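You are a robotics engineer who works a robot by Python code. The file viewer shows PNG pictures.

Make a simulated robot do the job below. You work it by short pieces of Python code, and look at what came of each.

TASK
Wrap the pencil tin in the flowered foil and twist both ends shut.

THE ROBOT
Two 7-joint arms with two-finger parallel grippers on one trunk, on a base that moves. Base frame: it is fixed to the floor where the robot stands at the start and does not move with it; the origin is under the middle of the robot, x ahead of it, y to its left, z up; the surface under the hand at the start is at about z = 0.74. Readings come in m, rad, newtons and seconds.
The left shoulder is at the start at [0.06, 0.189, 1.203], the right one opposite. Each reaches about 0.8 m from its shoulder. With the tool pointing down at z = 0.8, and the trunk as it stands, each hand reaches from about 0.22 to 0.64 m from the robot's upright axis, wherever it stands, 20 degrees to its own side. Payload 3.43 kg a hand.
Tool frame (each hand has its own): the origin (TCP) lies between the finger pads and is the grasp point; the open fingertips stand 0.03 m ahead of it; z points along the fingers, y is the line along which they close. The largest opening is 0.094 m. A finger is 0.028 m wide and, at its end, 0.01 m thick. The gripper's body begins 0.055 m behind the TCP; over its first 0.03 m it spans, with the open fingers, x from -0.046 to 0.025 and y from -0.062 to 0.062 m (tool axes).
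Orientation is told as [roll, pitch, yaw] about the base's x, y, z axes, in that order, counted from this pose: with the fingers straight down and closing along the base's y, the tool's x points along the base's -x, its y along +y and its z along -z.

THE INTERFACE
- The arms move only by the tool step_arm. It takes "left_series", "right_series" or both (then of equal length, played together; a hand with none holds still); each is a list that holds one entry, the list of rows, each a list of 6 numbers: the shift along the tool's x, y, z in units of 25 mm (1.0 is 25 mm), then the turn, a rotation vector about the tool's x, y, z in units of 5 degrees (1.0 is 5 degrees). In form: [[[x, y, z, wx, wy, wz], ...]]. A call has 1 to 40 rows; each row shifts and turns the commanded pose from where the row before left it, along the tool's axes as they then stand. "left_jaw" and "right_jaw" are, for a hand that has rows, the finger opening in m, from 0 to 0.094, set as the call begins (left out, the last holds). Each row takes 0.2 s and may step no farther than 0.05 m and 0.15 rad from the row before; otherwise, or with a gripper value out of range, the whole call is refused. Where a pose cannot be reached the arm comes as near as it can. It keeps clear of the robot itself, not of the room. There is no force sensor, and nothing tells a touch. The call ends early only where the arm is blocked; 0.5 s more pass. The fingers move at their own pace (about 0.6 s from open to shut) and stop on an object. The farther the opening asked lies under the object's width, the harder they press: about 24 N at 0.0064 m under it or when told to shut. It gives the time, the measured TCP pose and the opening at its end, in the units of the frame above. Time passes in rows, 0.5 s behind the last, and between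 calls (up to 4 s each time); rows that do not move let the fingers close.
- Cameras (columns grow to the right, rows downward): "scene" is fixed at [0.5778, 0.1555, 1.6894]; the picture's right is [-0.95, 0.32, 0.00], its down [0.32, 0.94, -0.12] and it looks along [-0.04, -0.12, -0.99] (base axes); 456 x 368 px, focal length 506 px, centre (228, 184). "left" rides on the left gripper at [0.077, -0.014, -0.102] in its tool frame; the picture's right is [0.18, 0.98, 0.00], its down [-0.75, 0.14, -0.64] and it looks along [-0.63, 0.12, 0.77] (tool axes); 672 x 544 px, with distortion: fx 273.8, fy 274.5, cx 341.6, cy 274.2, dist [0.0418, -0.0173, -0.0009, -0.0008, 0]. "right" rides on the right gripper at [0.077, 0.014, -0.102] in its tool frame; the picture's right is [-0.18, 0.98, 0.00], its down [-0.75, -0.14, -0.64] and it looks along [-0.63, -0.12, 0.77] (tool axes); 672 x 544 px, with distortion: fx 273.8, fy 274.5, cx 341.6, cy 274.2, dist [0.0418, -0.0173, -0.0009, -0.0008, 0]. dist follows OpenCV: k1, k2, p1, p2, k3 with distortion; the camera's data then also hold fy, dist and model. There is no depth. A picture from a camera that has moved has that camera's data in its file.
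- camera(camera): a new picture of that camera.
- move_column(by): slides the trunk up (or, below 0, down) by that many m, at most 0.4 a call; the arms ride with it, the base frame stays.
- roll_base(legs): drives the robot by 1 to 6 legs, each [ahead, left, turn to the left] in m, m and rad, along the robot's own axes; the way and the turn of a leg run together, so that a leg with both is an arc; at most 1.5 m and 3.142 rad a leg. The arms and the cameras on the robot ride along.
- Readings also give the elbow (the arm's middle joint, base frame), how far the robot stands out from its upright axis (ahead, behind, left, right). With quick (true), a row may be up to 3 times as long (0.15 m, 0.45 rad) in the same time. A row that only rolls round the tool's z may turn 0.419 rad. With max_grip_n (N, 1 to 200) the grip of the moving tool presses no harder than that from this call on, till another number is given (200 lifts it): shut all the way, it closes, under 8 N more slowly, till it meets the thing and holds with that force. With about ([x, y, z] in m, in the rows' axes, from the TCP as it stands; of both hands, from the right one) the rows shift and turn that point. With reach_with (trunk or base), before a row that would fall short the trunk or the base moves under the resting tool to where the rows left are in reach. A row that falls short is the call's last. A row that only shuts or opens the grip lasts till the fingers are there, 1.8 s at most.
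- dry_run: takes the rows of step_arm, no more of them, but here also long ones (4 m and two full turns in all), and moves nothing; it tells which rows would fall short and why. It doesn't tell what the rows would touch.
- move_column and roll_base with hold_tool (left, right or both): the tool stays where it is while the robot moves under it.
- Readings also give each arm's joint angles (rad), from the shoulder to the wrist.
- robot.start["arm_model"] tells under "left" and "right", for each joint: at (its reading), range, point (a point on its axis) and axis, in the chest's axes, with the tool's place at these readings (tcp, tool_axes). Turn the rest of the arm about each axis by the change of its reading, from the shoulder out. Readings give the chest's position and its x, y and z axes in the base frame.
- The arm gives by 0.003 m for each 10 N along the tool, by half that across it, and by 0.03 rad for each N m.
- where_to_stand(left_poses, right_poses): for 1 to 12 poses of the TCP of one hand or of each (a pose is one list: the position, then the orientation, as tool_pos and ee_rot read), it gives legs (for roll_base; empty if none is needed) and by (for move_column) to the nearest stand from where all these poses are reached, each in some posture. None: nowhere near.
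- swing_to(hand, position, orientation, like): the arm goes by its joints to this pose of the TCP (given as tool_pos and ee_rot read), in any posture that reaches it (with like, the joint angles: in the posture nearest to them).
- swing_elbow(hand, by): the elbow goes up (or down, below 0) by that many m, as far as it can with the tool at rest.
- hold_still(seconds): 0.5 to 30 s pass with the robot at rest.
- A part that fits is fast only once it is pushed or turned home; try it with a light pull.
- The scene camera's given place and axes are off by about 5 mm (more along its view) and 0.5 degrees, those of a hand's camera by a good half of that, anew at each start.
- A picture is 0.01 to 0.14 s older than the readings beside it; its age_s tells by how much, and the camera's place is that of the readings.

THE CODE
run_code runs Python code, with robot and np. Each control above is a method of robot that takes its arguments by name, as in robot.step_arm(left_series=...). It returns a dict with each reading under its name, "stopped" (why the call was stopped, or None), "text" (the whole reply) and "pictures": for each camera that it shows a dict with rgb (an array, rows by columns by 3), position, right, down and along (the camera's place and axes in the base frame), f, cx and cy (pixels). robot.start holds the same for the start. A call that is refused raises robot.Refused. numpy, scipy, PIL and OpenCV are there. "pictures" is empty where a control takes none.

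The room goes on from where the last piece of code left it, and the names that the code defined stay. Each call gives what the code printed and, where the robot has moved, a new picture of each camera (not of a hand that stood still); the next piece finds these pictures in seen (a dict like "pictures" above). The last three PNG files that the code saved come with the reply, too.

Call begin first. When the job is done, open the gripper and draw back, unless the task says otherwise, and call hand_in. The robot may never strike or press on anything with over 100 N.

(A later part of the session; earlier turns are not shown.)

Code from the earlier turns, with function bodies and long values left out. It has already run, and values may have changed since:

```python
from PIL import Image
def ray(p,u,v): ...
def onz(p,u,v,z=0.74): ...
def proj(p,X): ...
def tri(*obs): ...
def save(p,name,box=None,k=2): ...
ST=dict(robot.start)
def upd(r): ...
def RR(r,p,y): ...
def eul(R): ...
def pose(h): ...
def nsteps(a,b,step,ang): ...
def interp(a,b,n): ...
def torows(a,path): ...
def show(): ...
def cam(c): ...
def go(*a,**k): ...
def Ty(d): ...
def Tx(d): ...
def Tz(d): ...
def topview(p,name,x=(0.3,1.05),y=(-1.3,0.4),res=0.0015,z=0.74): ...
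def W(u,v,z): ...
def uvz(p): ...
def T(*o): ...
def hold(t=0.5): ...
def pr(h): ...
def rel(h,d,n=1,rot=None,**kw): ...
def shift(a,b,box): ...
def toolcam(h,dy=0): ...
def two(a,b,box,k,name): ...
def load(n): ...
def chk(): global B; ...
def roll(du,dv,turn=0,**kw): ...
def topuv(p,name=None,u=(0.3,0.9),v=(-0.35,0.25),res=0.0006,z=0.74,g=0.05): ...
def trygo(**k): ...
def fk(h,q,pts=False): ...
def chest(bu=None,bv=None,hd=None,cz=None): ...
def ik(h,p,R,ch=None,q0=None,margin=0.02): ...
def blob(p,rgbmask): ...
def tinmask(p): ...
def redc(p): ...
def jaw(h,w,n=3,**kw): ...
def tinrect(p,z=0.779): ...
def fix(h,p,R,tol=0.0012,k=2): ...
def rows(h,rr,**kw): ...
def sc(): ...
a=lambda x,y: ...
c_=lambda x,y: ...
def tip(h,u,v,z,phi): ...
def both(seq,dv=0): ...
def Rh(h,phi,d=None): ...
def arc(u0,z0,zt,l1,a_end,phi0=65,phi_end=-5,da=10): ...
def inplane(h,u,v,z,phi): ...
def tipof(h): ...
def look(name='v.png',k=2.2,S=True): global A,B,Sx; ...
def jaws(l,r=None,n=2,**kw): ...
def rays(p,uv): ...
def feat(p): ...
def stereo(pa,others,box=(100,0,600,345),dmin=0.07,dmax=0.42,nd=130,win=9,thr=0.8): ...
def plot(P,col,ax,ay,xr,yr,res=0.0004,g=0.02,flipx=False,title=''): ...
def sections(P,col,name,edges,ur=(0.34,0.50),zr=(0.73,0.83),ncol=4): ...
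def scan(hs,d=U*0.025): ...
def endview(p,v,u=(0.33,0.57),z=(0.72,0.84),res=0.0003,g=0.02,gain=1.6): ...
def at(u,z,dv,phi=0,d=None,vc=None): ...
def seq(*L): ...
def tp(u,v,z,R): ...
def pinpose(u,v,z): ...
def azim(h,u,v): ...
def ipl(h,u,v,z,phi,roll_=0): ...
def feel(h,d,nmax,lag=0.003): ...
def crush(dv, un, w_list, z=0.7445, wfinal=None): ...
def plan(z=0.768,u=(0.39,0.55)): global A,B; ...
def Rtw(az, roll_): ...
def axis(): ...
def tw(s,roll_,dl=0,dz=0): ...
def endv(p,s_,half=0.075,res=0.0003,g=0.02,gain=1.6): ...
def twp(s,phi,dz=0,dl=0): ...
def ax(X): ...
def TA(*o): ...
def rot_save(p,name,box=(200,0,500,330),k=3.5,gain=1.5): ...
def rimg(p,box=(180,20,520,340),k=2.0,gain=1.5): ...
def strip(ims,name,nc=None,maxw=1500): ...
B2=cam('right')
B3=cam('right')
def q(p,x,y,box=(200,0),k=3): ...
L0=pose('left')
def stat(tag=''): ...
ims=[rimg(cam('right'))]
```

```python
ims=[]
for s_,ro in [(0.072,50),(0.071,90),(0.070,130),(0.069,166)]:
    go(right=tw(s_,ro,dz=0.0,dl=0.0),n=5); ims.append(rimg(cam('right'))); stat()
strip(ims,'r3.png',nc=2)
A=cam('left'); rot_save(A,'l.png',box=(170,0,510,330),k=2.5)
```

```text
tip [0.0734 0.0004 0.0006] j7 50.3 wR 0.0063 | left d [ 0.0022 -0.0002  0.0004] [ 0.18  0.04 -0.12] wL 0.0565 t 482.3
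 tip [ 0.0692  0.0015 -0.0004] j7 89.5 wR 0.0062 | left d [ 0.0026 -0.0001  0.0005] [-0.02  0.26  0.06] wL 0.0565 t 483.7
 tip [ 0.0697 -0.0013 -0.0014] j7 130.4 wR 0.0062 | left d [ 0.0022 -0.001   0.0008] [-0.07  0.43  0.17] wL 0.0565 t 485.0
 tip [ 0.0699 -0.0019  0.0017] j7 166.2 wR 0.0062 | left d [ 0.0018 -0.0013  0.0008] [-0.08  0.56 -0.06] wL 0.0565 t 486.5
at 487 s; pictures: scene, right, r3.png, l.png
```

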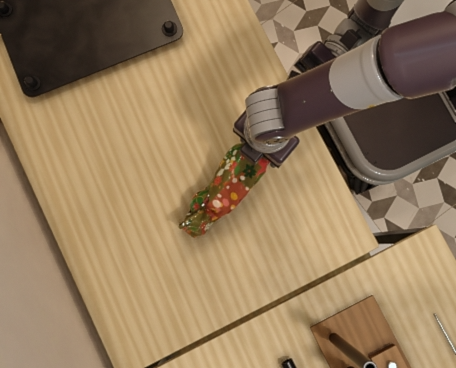

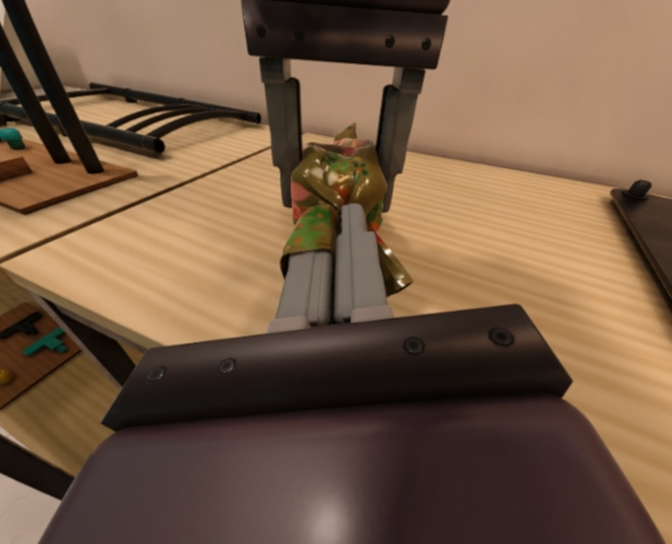

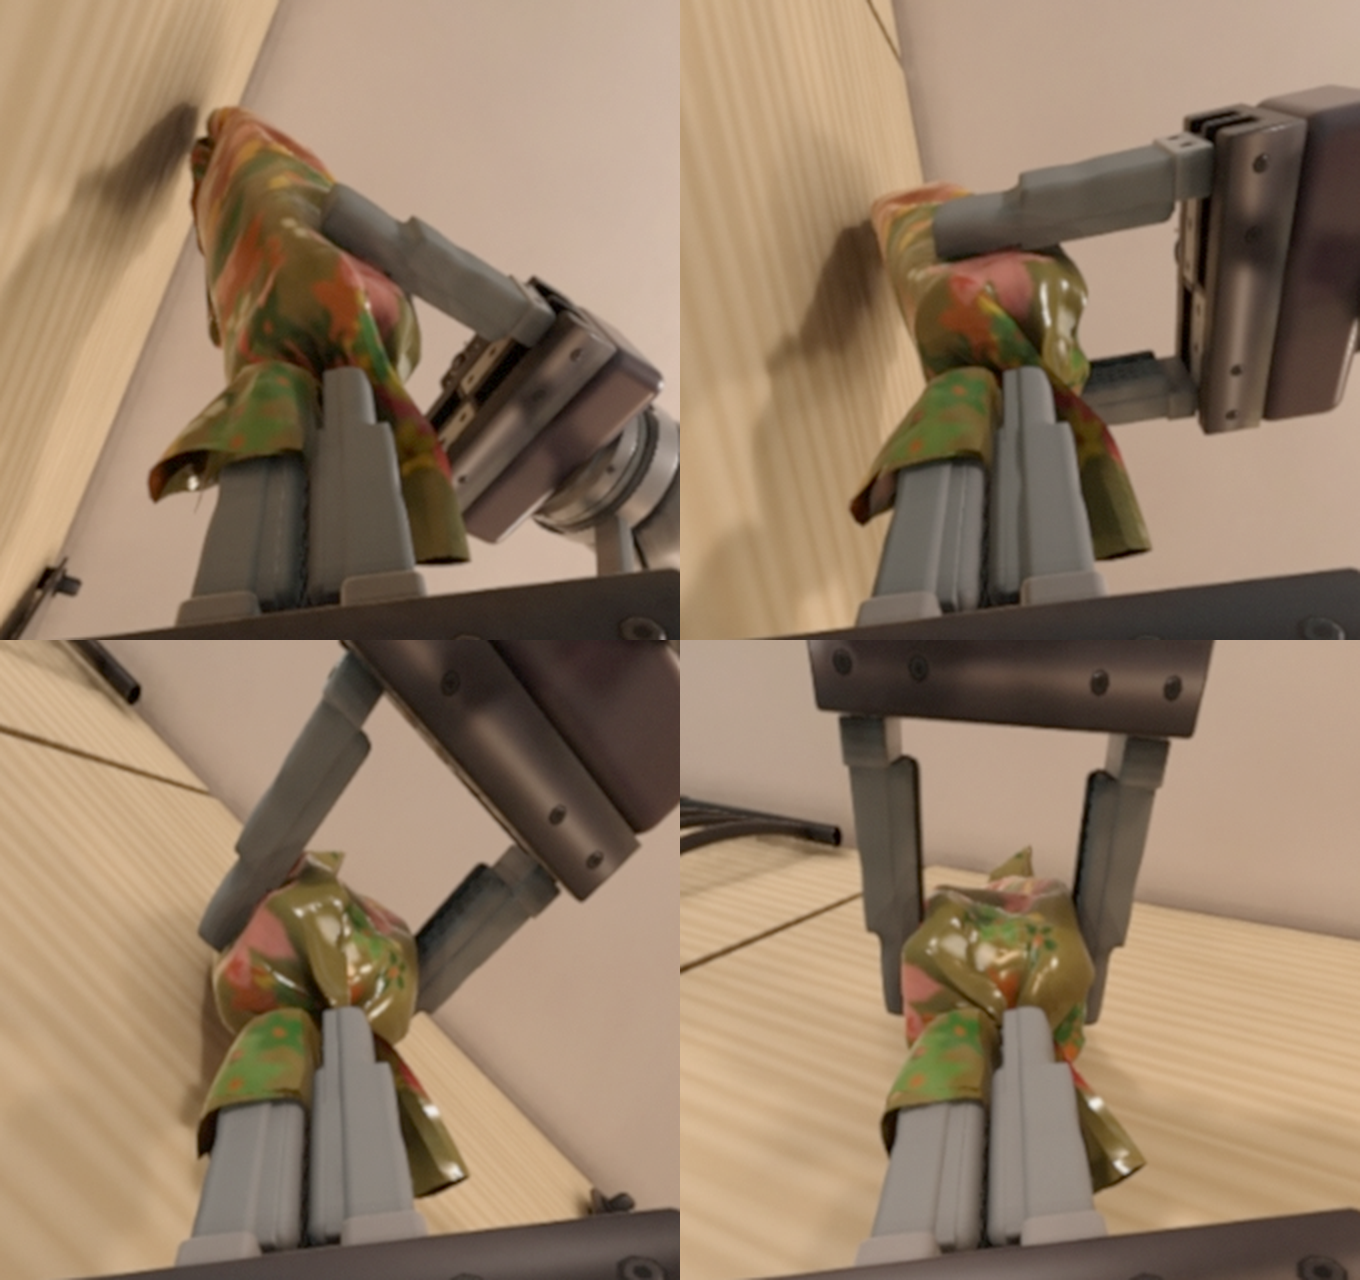

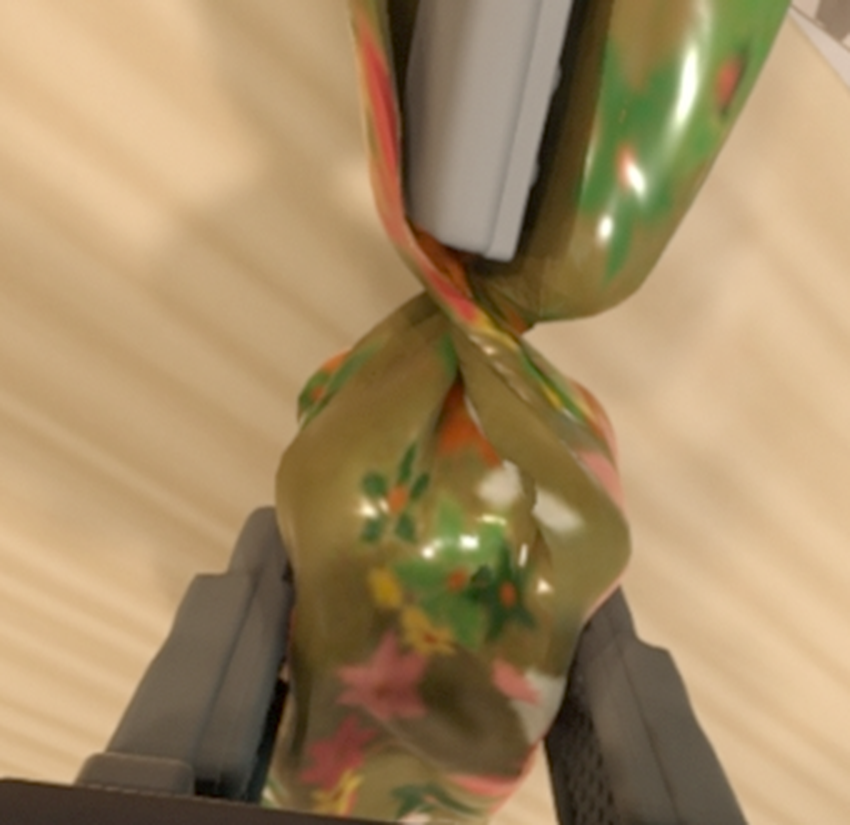

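```python
def limg(p,box=(170,0,510,330),k=2.0,gain=1.3): return rimg(p,box,k,gain)
ims=[]
go(right=tw(0.066,166),n=2); stat(); ims.append(limg(cam('left')))
jaw('right',0.022,3); stat(); ims.append(limg(cam('left')))
go(right=tw(0.125,166),step=0.012); stat(); ims.append(limg(cam('left')))
strip(ims,'l3.png')
B=cam('right'); rot_save(B,'r2.png',box=(220,80,460,340),k=4)
```

```text
tip [ 0.0665 -0.0003 -0.    ] j7 165.9 wR 0.0062 | left d [ 0.0013  0.0009 -0.0002] [ 0.12  0.35 -0.23] wL 0.0565 t 487.5
 tip [ 0.0678 -0.     -0.0008] j7 165.9 wR 0.022 | left d [ 0.0004 -0.0005  0.0012] [ 0.22 -0.13 -0.06] wL 0.0565 t 488.8
 tip [0.1232 0.0001 0.0011] j7 166.4 wR 0.022 | left d [ 0.0006 -0.0004  0.0011] [ 0.22 -0.13 -0.06] wL 0.0565 t 490.2
at 490 s; pictures: scene, right, l3.png, r2.png
```

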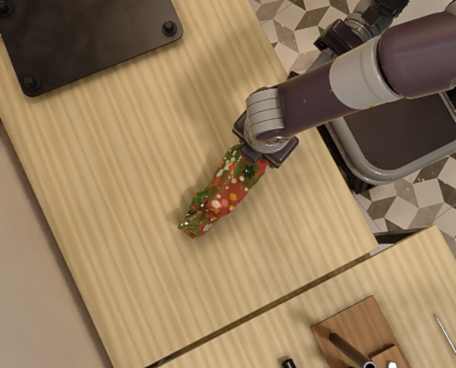

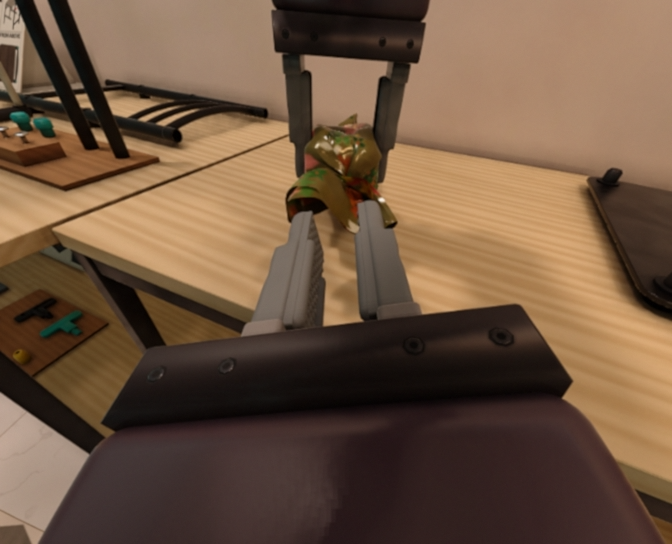

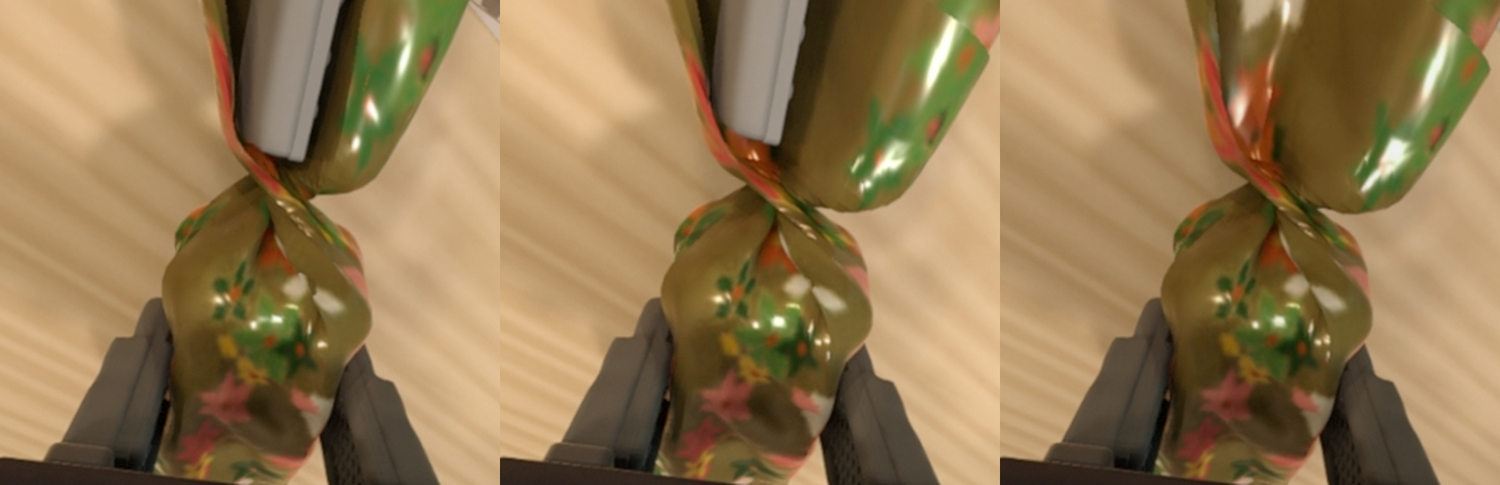

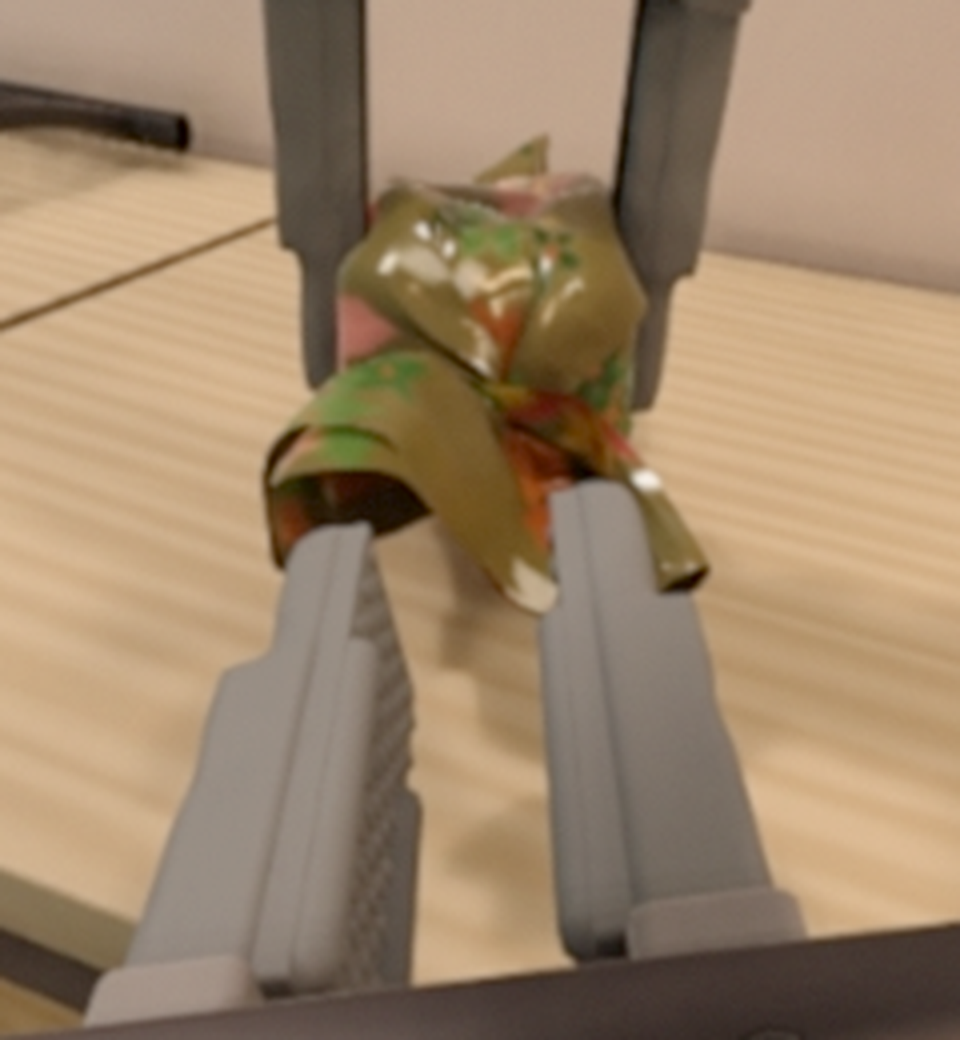

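```python
go(right=tw(0.15,166),rj=0.05,step=0.02)
V={}
V[166]=cam('right')
for ro in (120,75,-35):
    go(right=tw(0.15,ro),n=int(abs(np.degrees(ST['right_joint angles'][6])-ro)/8)+1); V[ro]=cam('right')
strip([rimg(V[k],box=(240,60,460,280),k=3.2) for k in V],'r3.png',nc=2)
```

```text
off right [-0.0028  0.0002 -0.0014] 0.2
at 497 s; pictures: scene, right, r3.png
```

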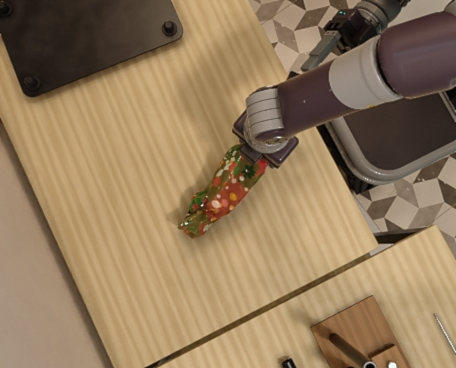

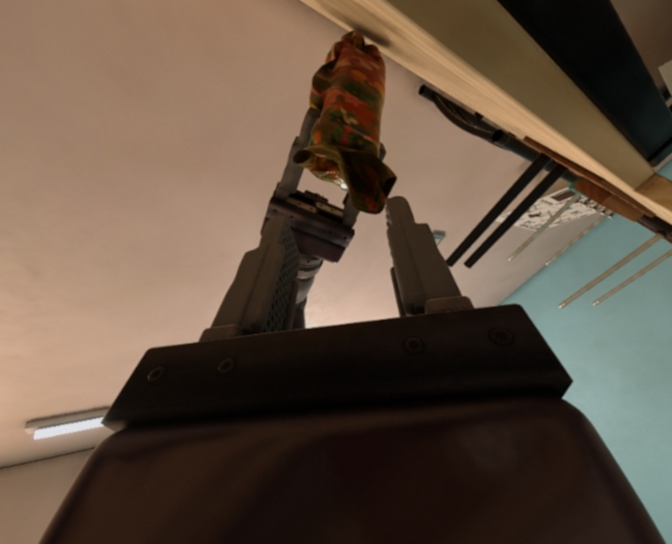

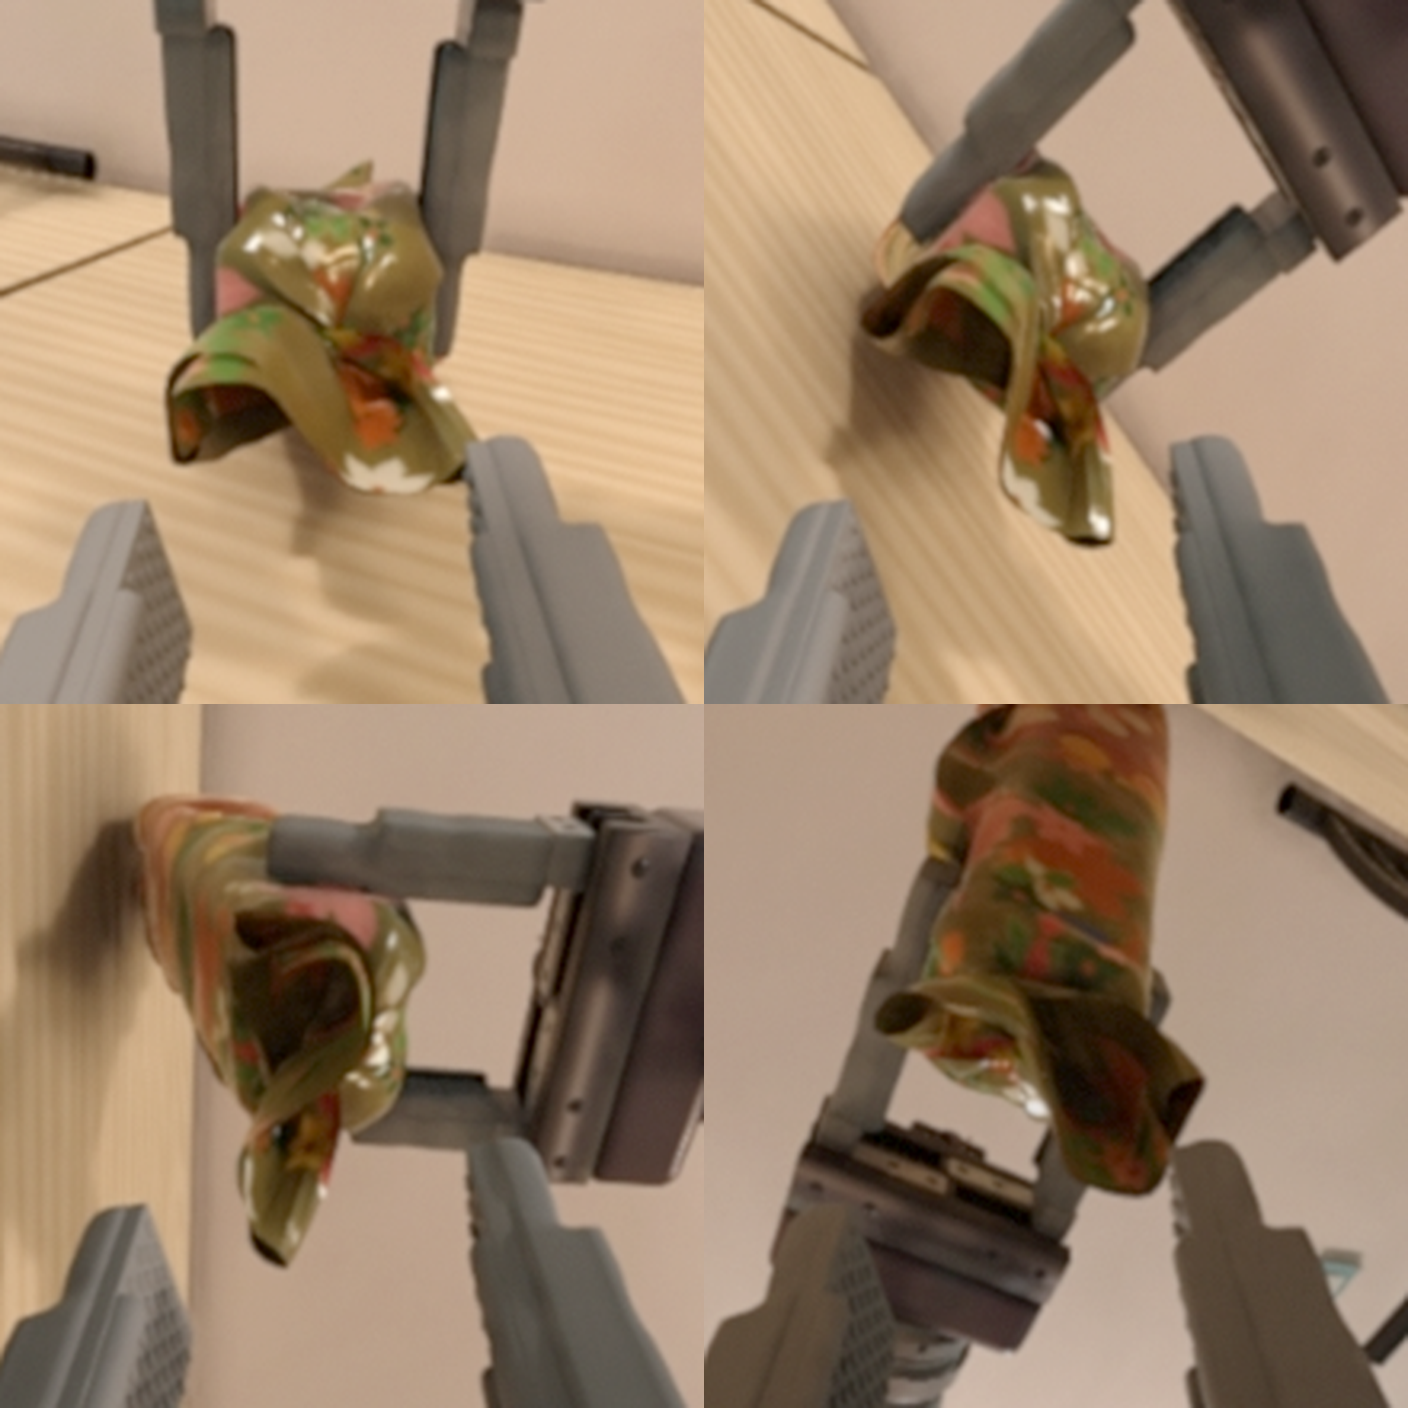

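```python
def qq(k,x,y): return (V[k],240+(x%704)/3.2,60+(y%704)/3.2)
print('right tip',TA(qq(120,1092,543),qq(75,270,1252),qq(-35,900,1015)))
print('left corner',TA(qq(166,180,460),qq(120,868,325),qq(-35,1200,1080)))
print('white flower',TA(qq(166,378,490),qq(120,1020,510)))
strip([Image.fromarray(endv(V[k],0.102,half=0.06,res=0.0003)) for k in V],'r3.png',nc=2)
```

```text
right tip (array([ 0.0981, -0.0324, -0.0105]), [0.0009, 0.0008, 0.0003])
left corner (array([ 0.0796,  0.0357, -0.0197]), [0.0015, 0.0011, 0.0009])
white flower (array([ 0.1015, -0.0113, -0.015 ]), [0.0019, 0.0019])
at 497 s; pictures: r3.png
```

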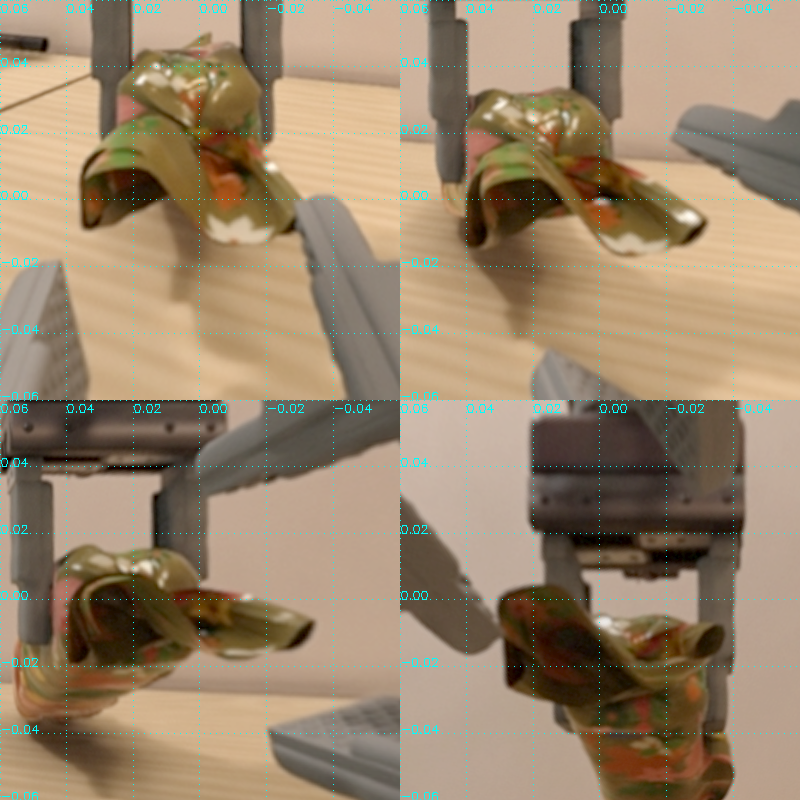

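```python
ims=[]
go(right=tw(0.12,-60,dz=-0.005,dl=0.002),rj=0.055,step=0.015)
go(right=tw(0.075,-60,dz=-0.005,dl=0.002),step=0.012); ims.append(limg(cam('left')))
L0=pose('left')
jaw('right',0.02,2); jaw('right',0.0,3); stat(); ims.append(limg(cam('left')))
for s_,ro,dz in [(0.074,-20,-0.002),(0.072,20,0),(0.070,60,0)]:
    go(right=tw(s_,ro,dz=dz,dl=0.0),n=5); ims.append(limg(cam('left'))); stat()
strip(ims,'l3.png',nc=3)
```

```text
tip [ 0.0753  0.0013 -0.0061] j7 -59.7 wR 0.0015 | left d [0.0001 0.0001 0.0001] [ 0.03 -0.05 -0.  ] wL 0.0565 t 501.6
 tip [ 0.0739 -0.0013 -0.0018] j7 -20.1 wR 0.0015 | left d [0.0001 0.     0.0001] [0. 0. 0.] wL 0.0565 t 503.1
  off right [-0.0014  0.003   0.0009] 0.6
 tip [0.0717 0.0033 0.0007] j7 20.4 wR 0.0015 | left d [0.0001 0.0001 0.0001] [0. 0. 0.] wL 0.0565 t 504.5
 tip [ 0.0702 -0.0003  0.0002] j7 60.3 wR 0.0015 | left d [0.0001 0.0001 0.0001] [0. 0. 0.] wL 0.0565 t 506.0
at 506 s; pictures: scene, right, l3.png
```

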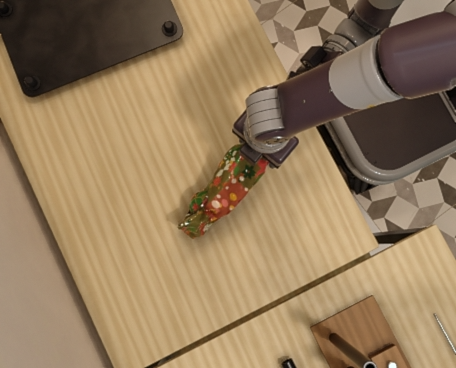

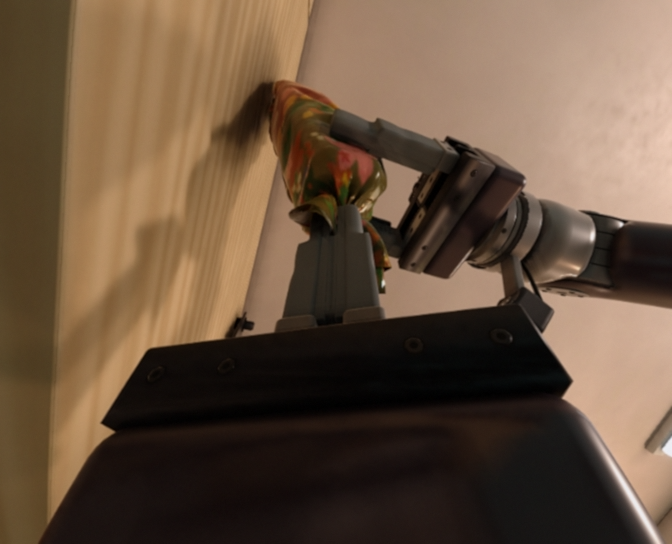

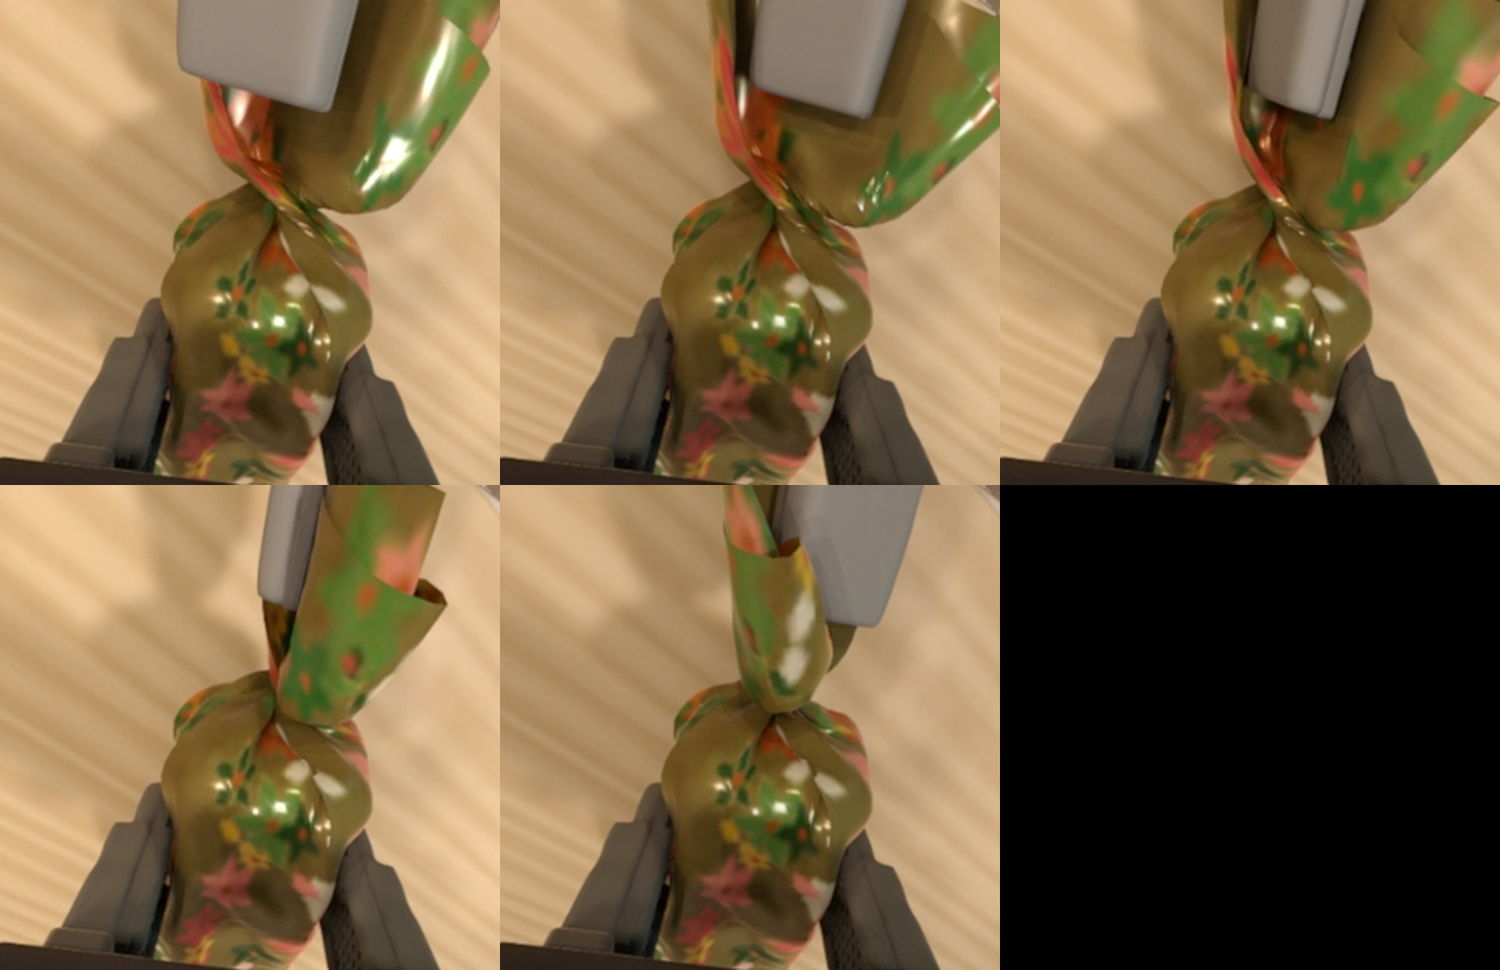

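```python
ims=[]
for s_,ro in [(0.070,95),(0.070,130),(0.070,166)]:
    go(right=tw(s_,ro),n=5); ims.append(limg(cam('left'))); stat()
strip(ims,'l3.png',nc=3)
B=cam('right'); rot_save(B,'r2.png',box=(220,80,460,340),k=3.5)
```

```text
tip [ 0.0703 -0.0015 -0.0002] j7 94.7 wR 0.0015 | left d [0.0001 0.     0.0002] [ 0.03 -0.05 -0.  ] wL 0.0565 t 507.3
 tip [0.0697 0.0006 0.0006] j7 130.2 wR 0.0015 | left d [0.0001 0.0001 0.0001] [-0.11  0.07 -0.06] wL 0.0565 t 508.7
 tip [0.0706 0.0006 0.0012] j7 166.1 wR 0.0015 | left d [0.0001 0.0001 0.0001] [-0.03  0.05  0.06] wL 0.0565 t 510.1
at 510 s; pictures: scene, right, l3.png, r2.png
```

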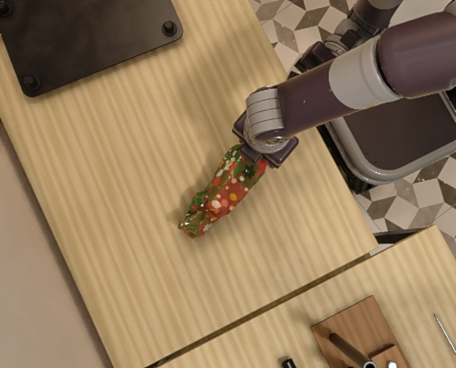

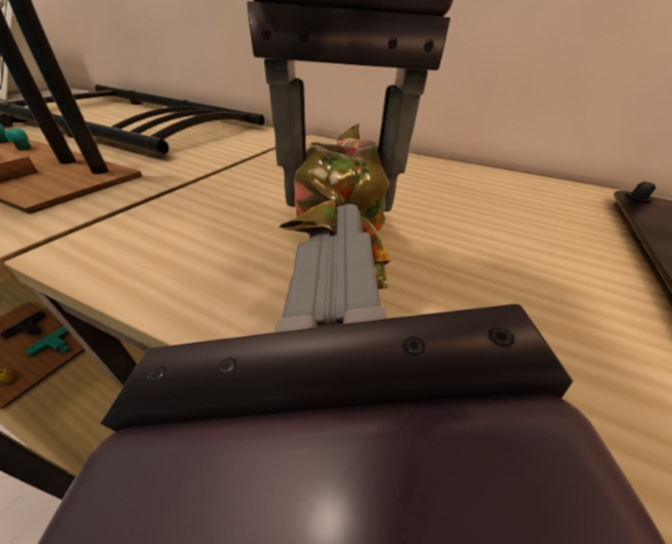

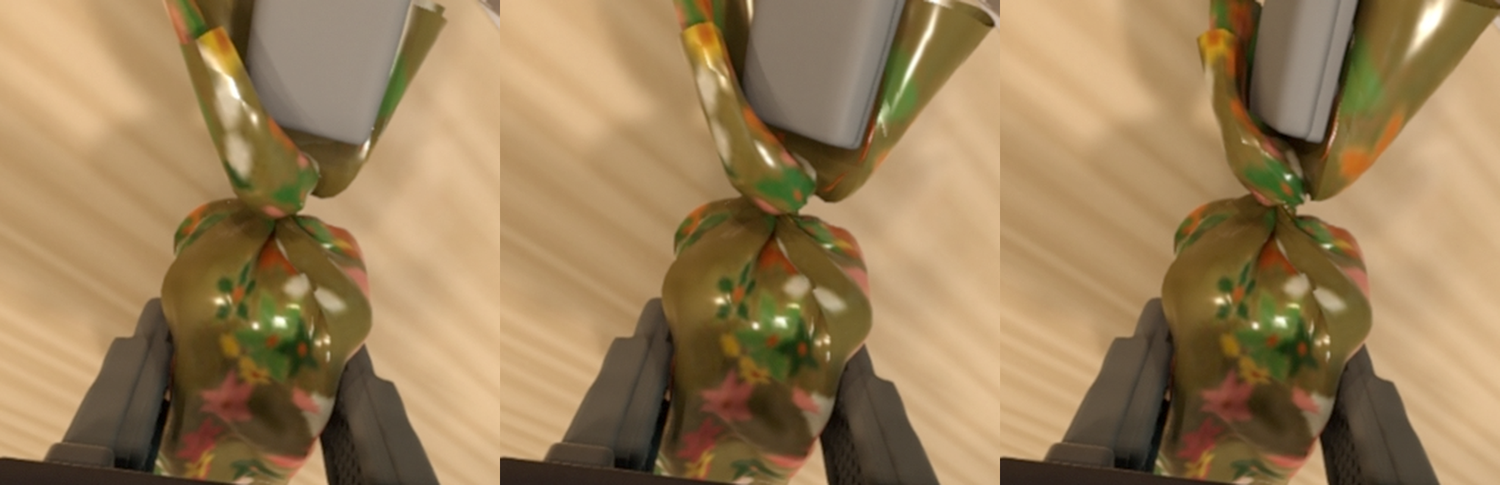

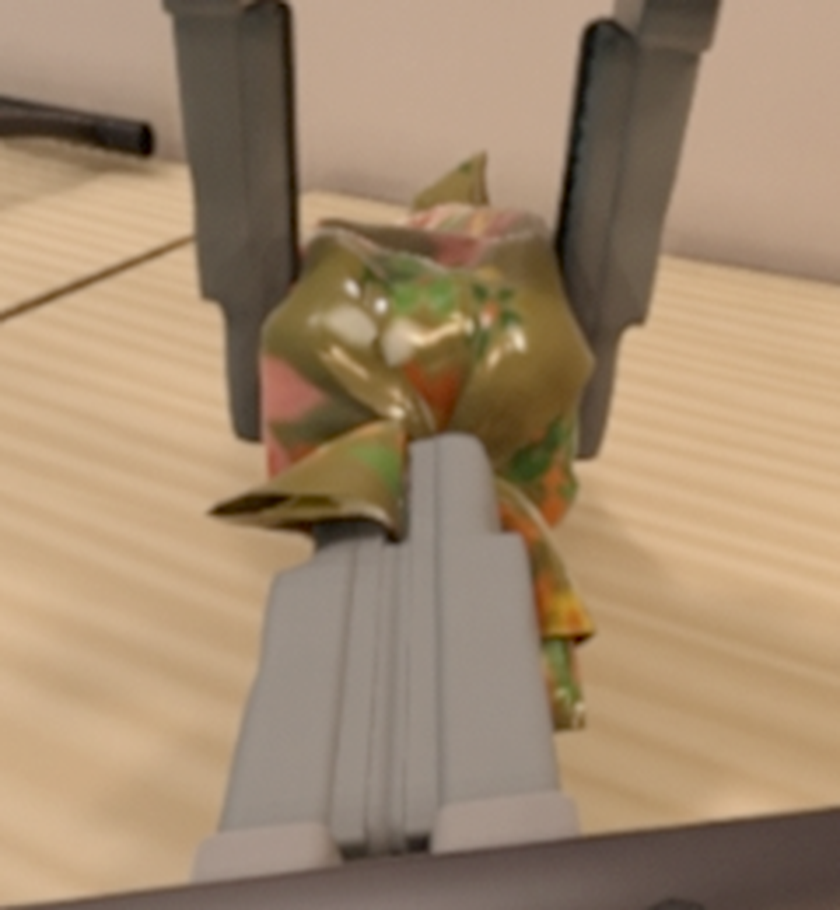

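```python
ims=[]
jaw('right',0.016,3); stat(); 
go(right=tw(0.13,166),step=0.012); stat()
A=cam('left'); rot_save(A,'l.png',box=(220,0,480,240),k=4,gain=1.3)
jaw('right',0.07,1)
V={}
V[166]=cam('right')
for ro in (100,30,-60):
    go(right=tw(0.13,ro),n=int(abs(np.degrees(ST['right_joint angles'][6])-ro)/8)+1); V[ro]=cam('right')
strip([rimg(V[k],box=(240,50,460,270),k=3.2) for k in V],'r3.png',nc=2)
```

```text
tip [0.0708 0.0002 0.0008] j7 166.1 wR 0.0156 | left d [0.0001 0.0001 0.0002] [-0.13 -0.01 -0.06] wL 0.0565 t 511.0
 tip [ 0.1291  0.0002 -0.0013] j7 166.4 wR 0.0157 | left d [0.0002 0.     0.0002] [-0.13 -0.01  0.06] wL 0.0565 t 512.5
at 520 s; pictures: scene, right, l.png, r3.png
```

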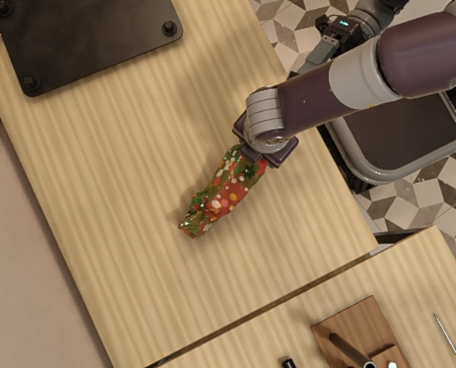

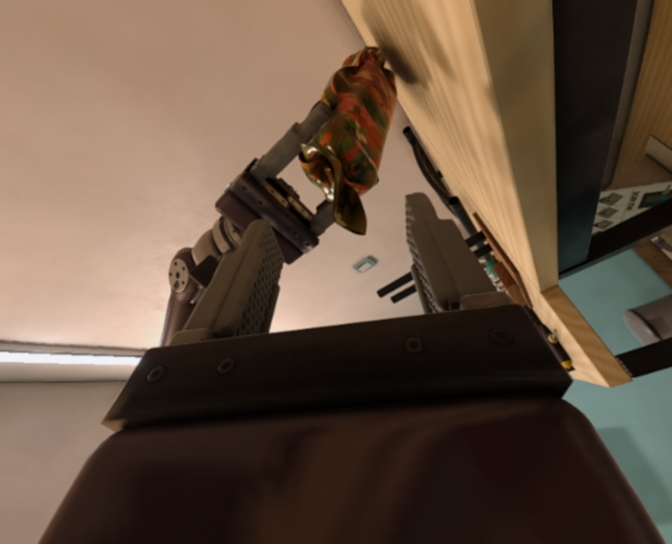

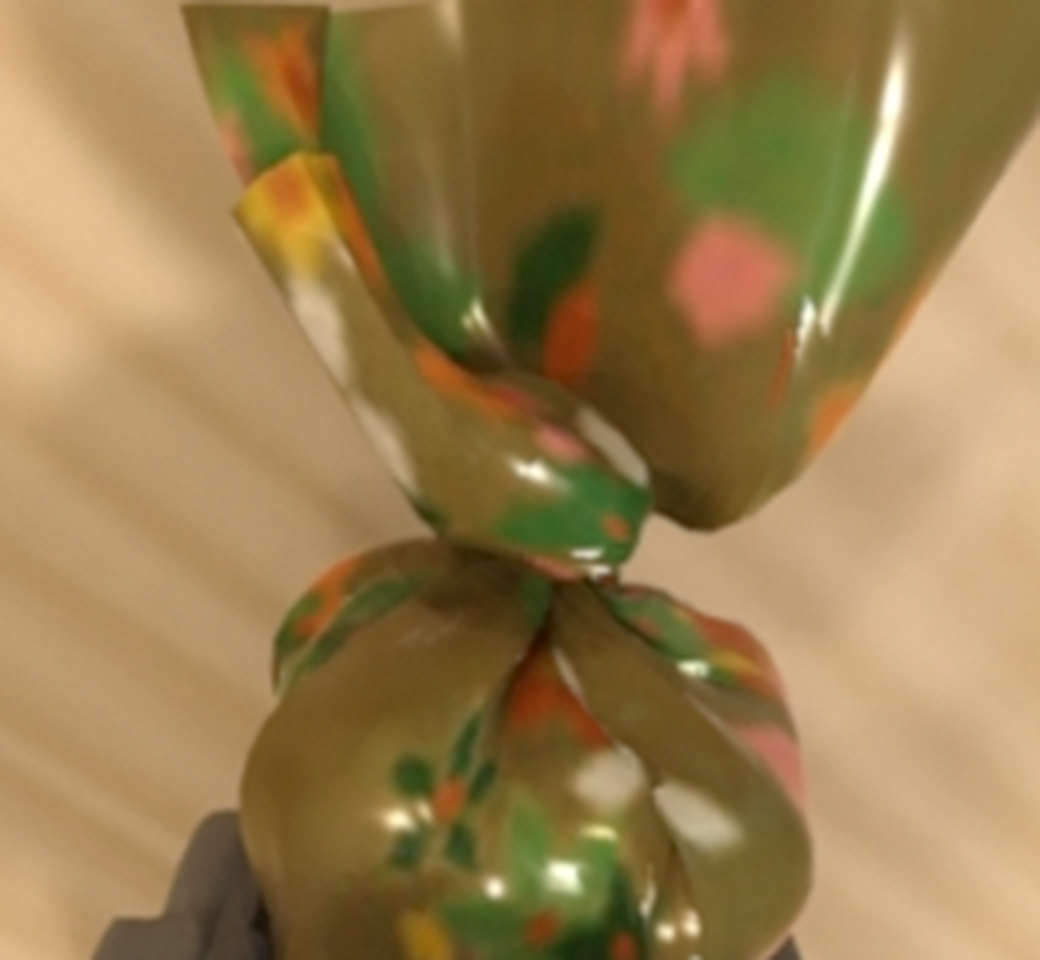

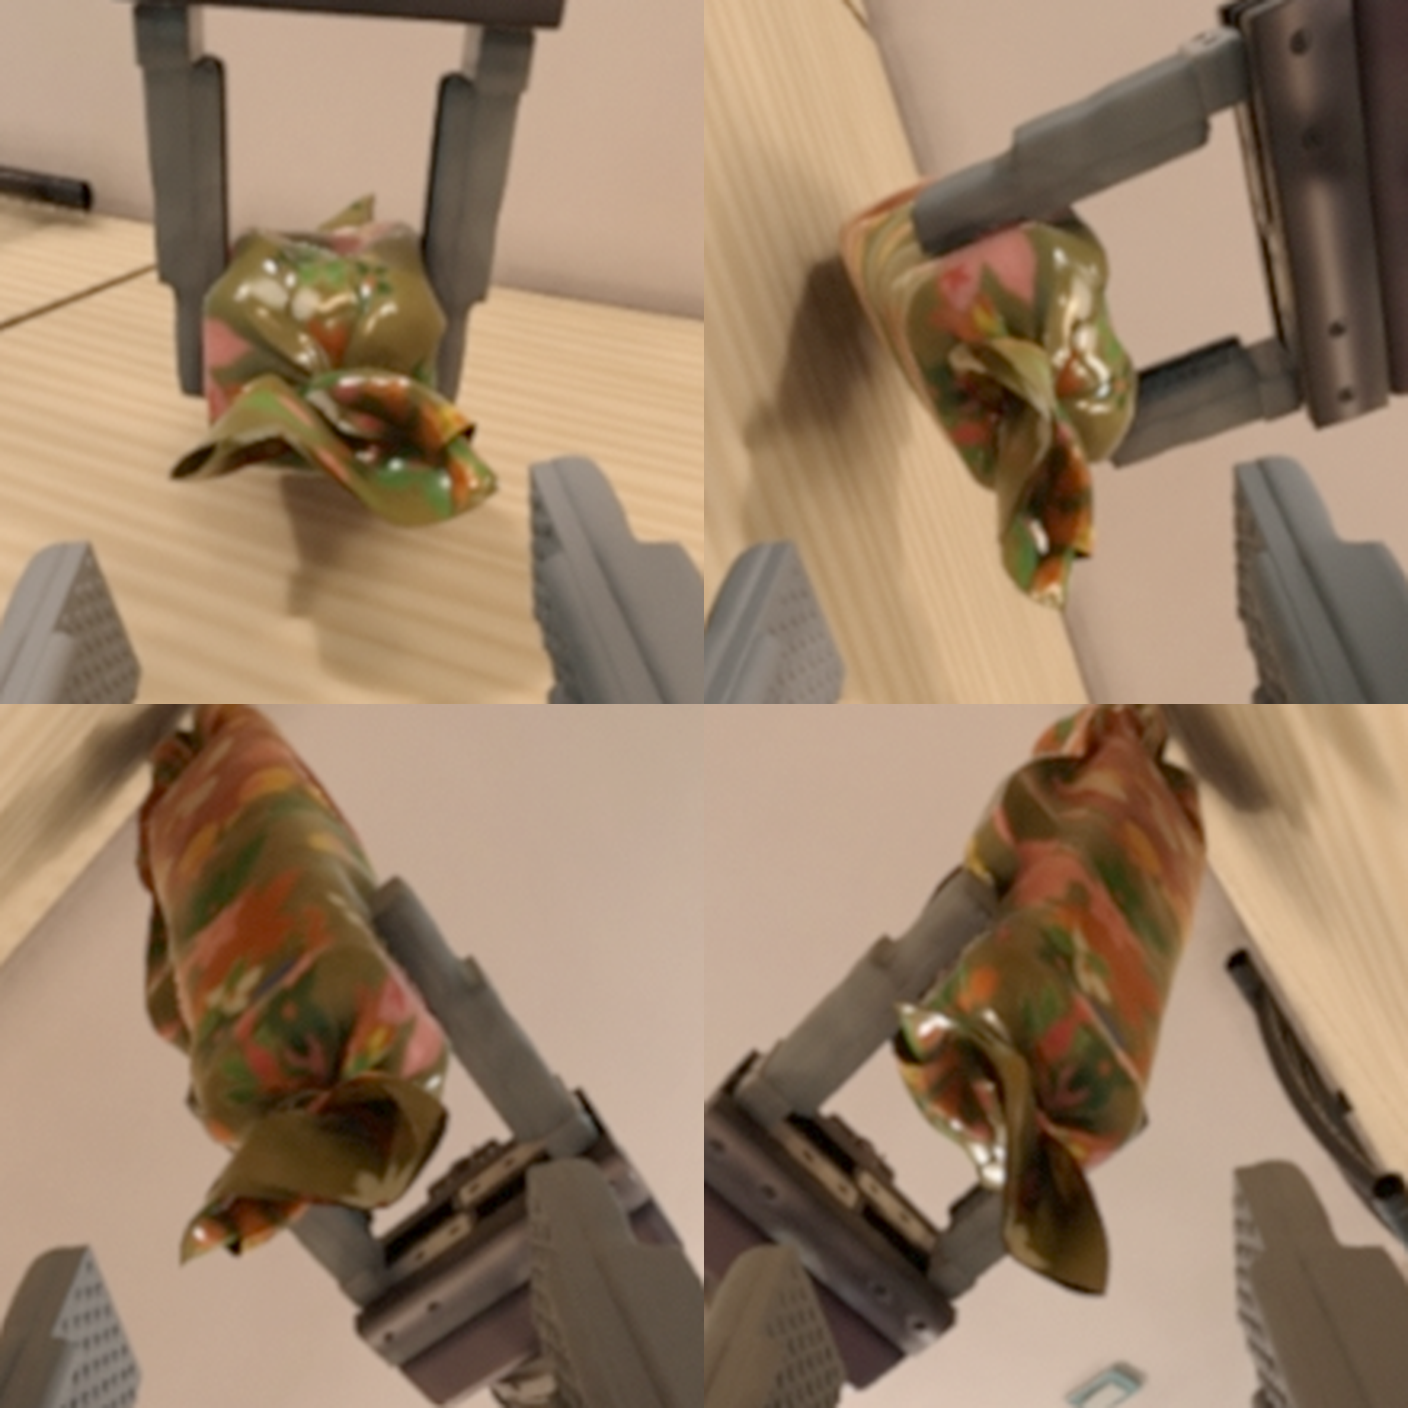

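```python
go(right=tw(0.125,0,dz=-0.012),n=8)
B=cam('right'); rot_save(B,'r2.png',box=(270,20,420,230),k=6,gain=1.9)
rot_save(V[30],'r1.png',box=(270,40,420,230),k=6,gain=1.9)
import os; print(os.getcwd(), sorted(os.listdir('.'))[:80])
```

```text
/workdir/runs/start0 ['.link', '.mark', '.new', '.shown', 'b.png', 'b1.png', 'b2.png', 'b3.png', 'e.png', 'l.png', 'l2.png', 'l3.png', 'now.json', 'pics', 'printed.txt', 'r.png', 'r1.png', 'r2.png', 'r3.png', 'r_close.png', 's.png', 'sec.png', 't.png', 'v.png', 'v0.png']
at 522 s; pictures: scene, right, r2.png, r1.png
```

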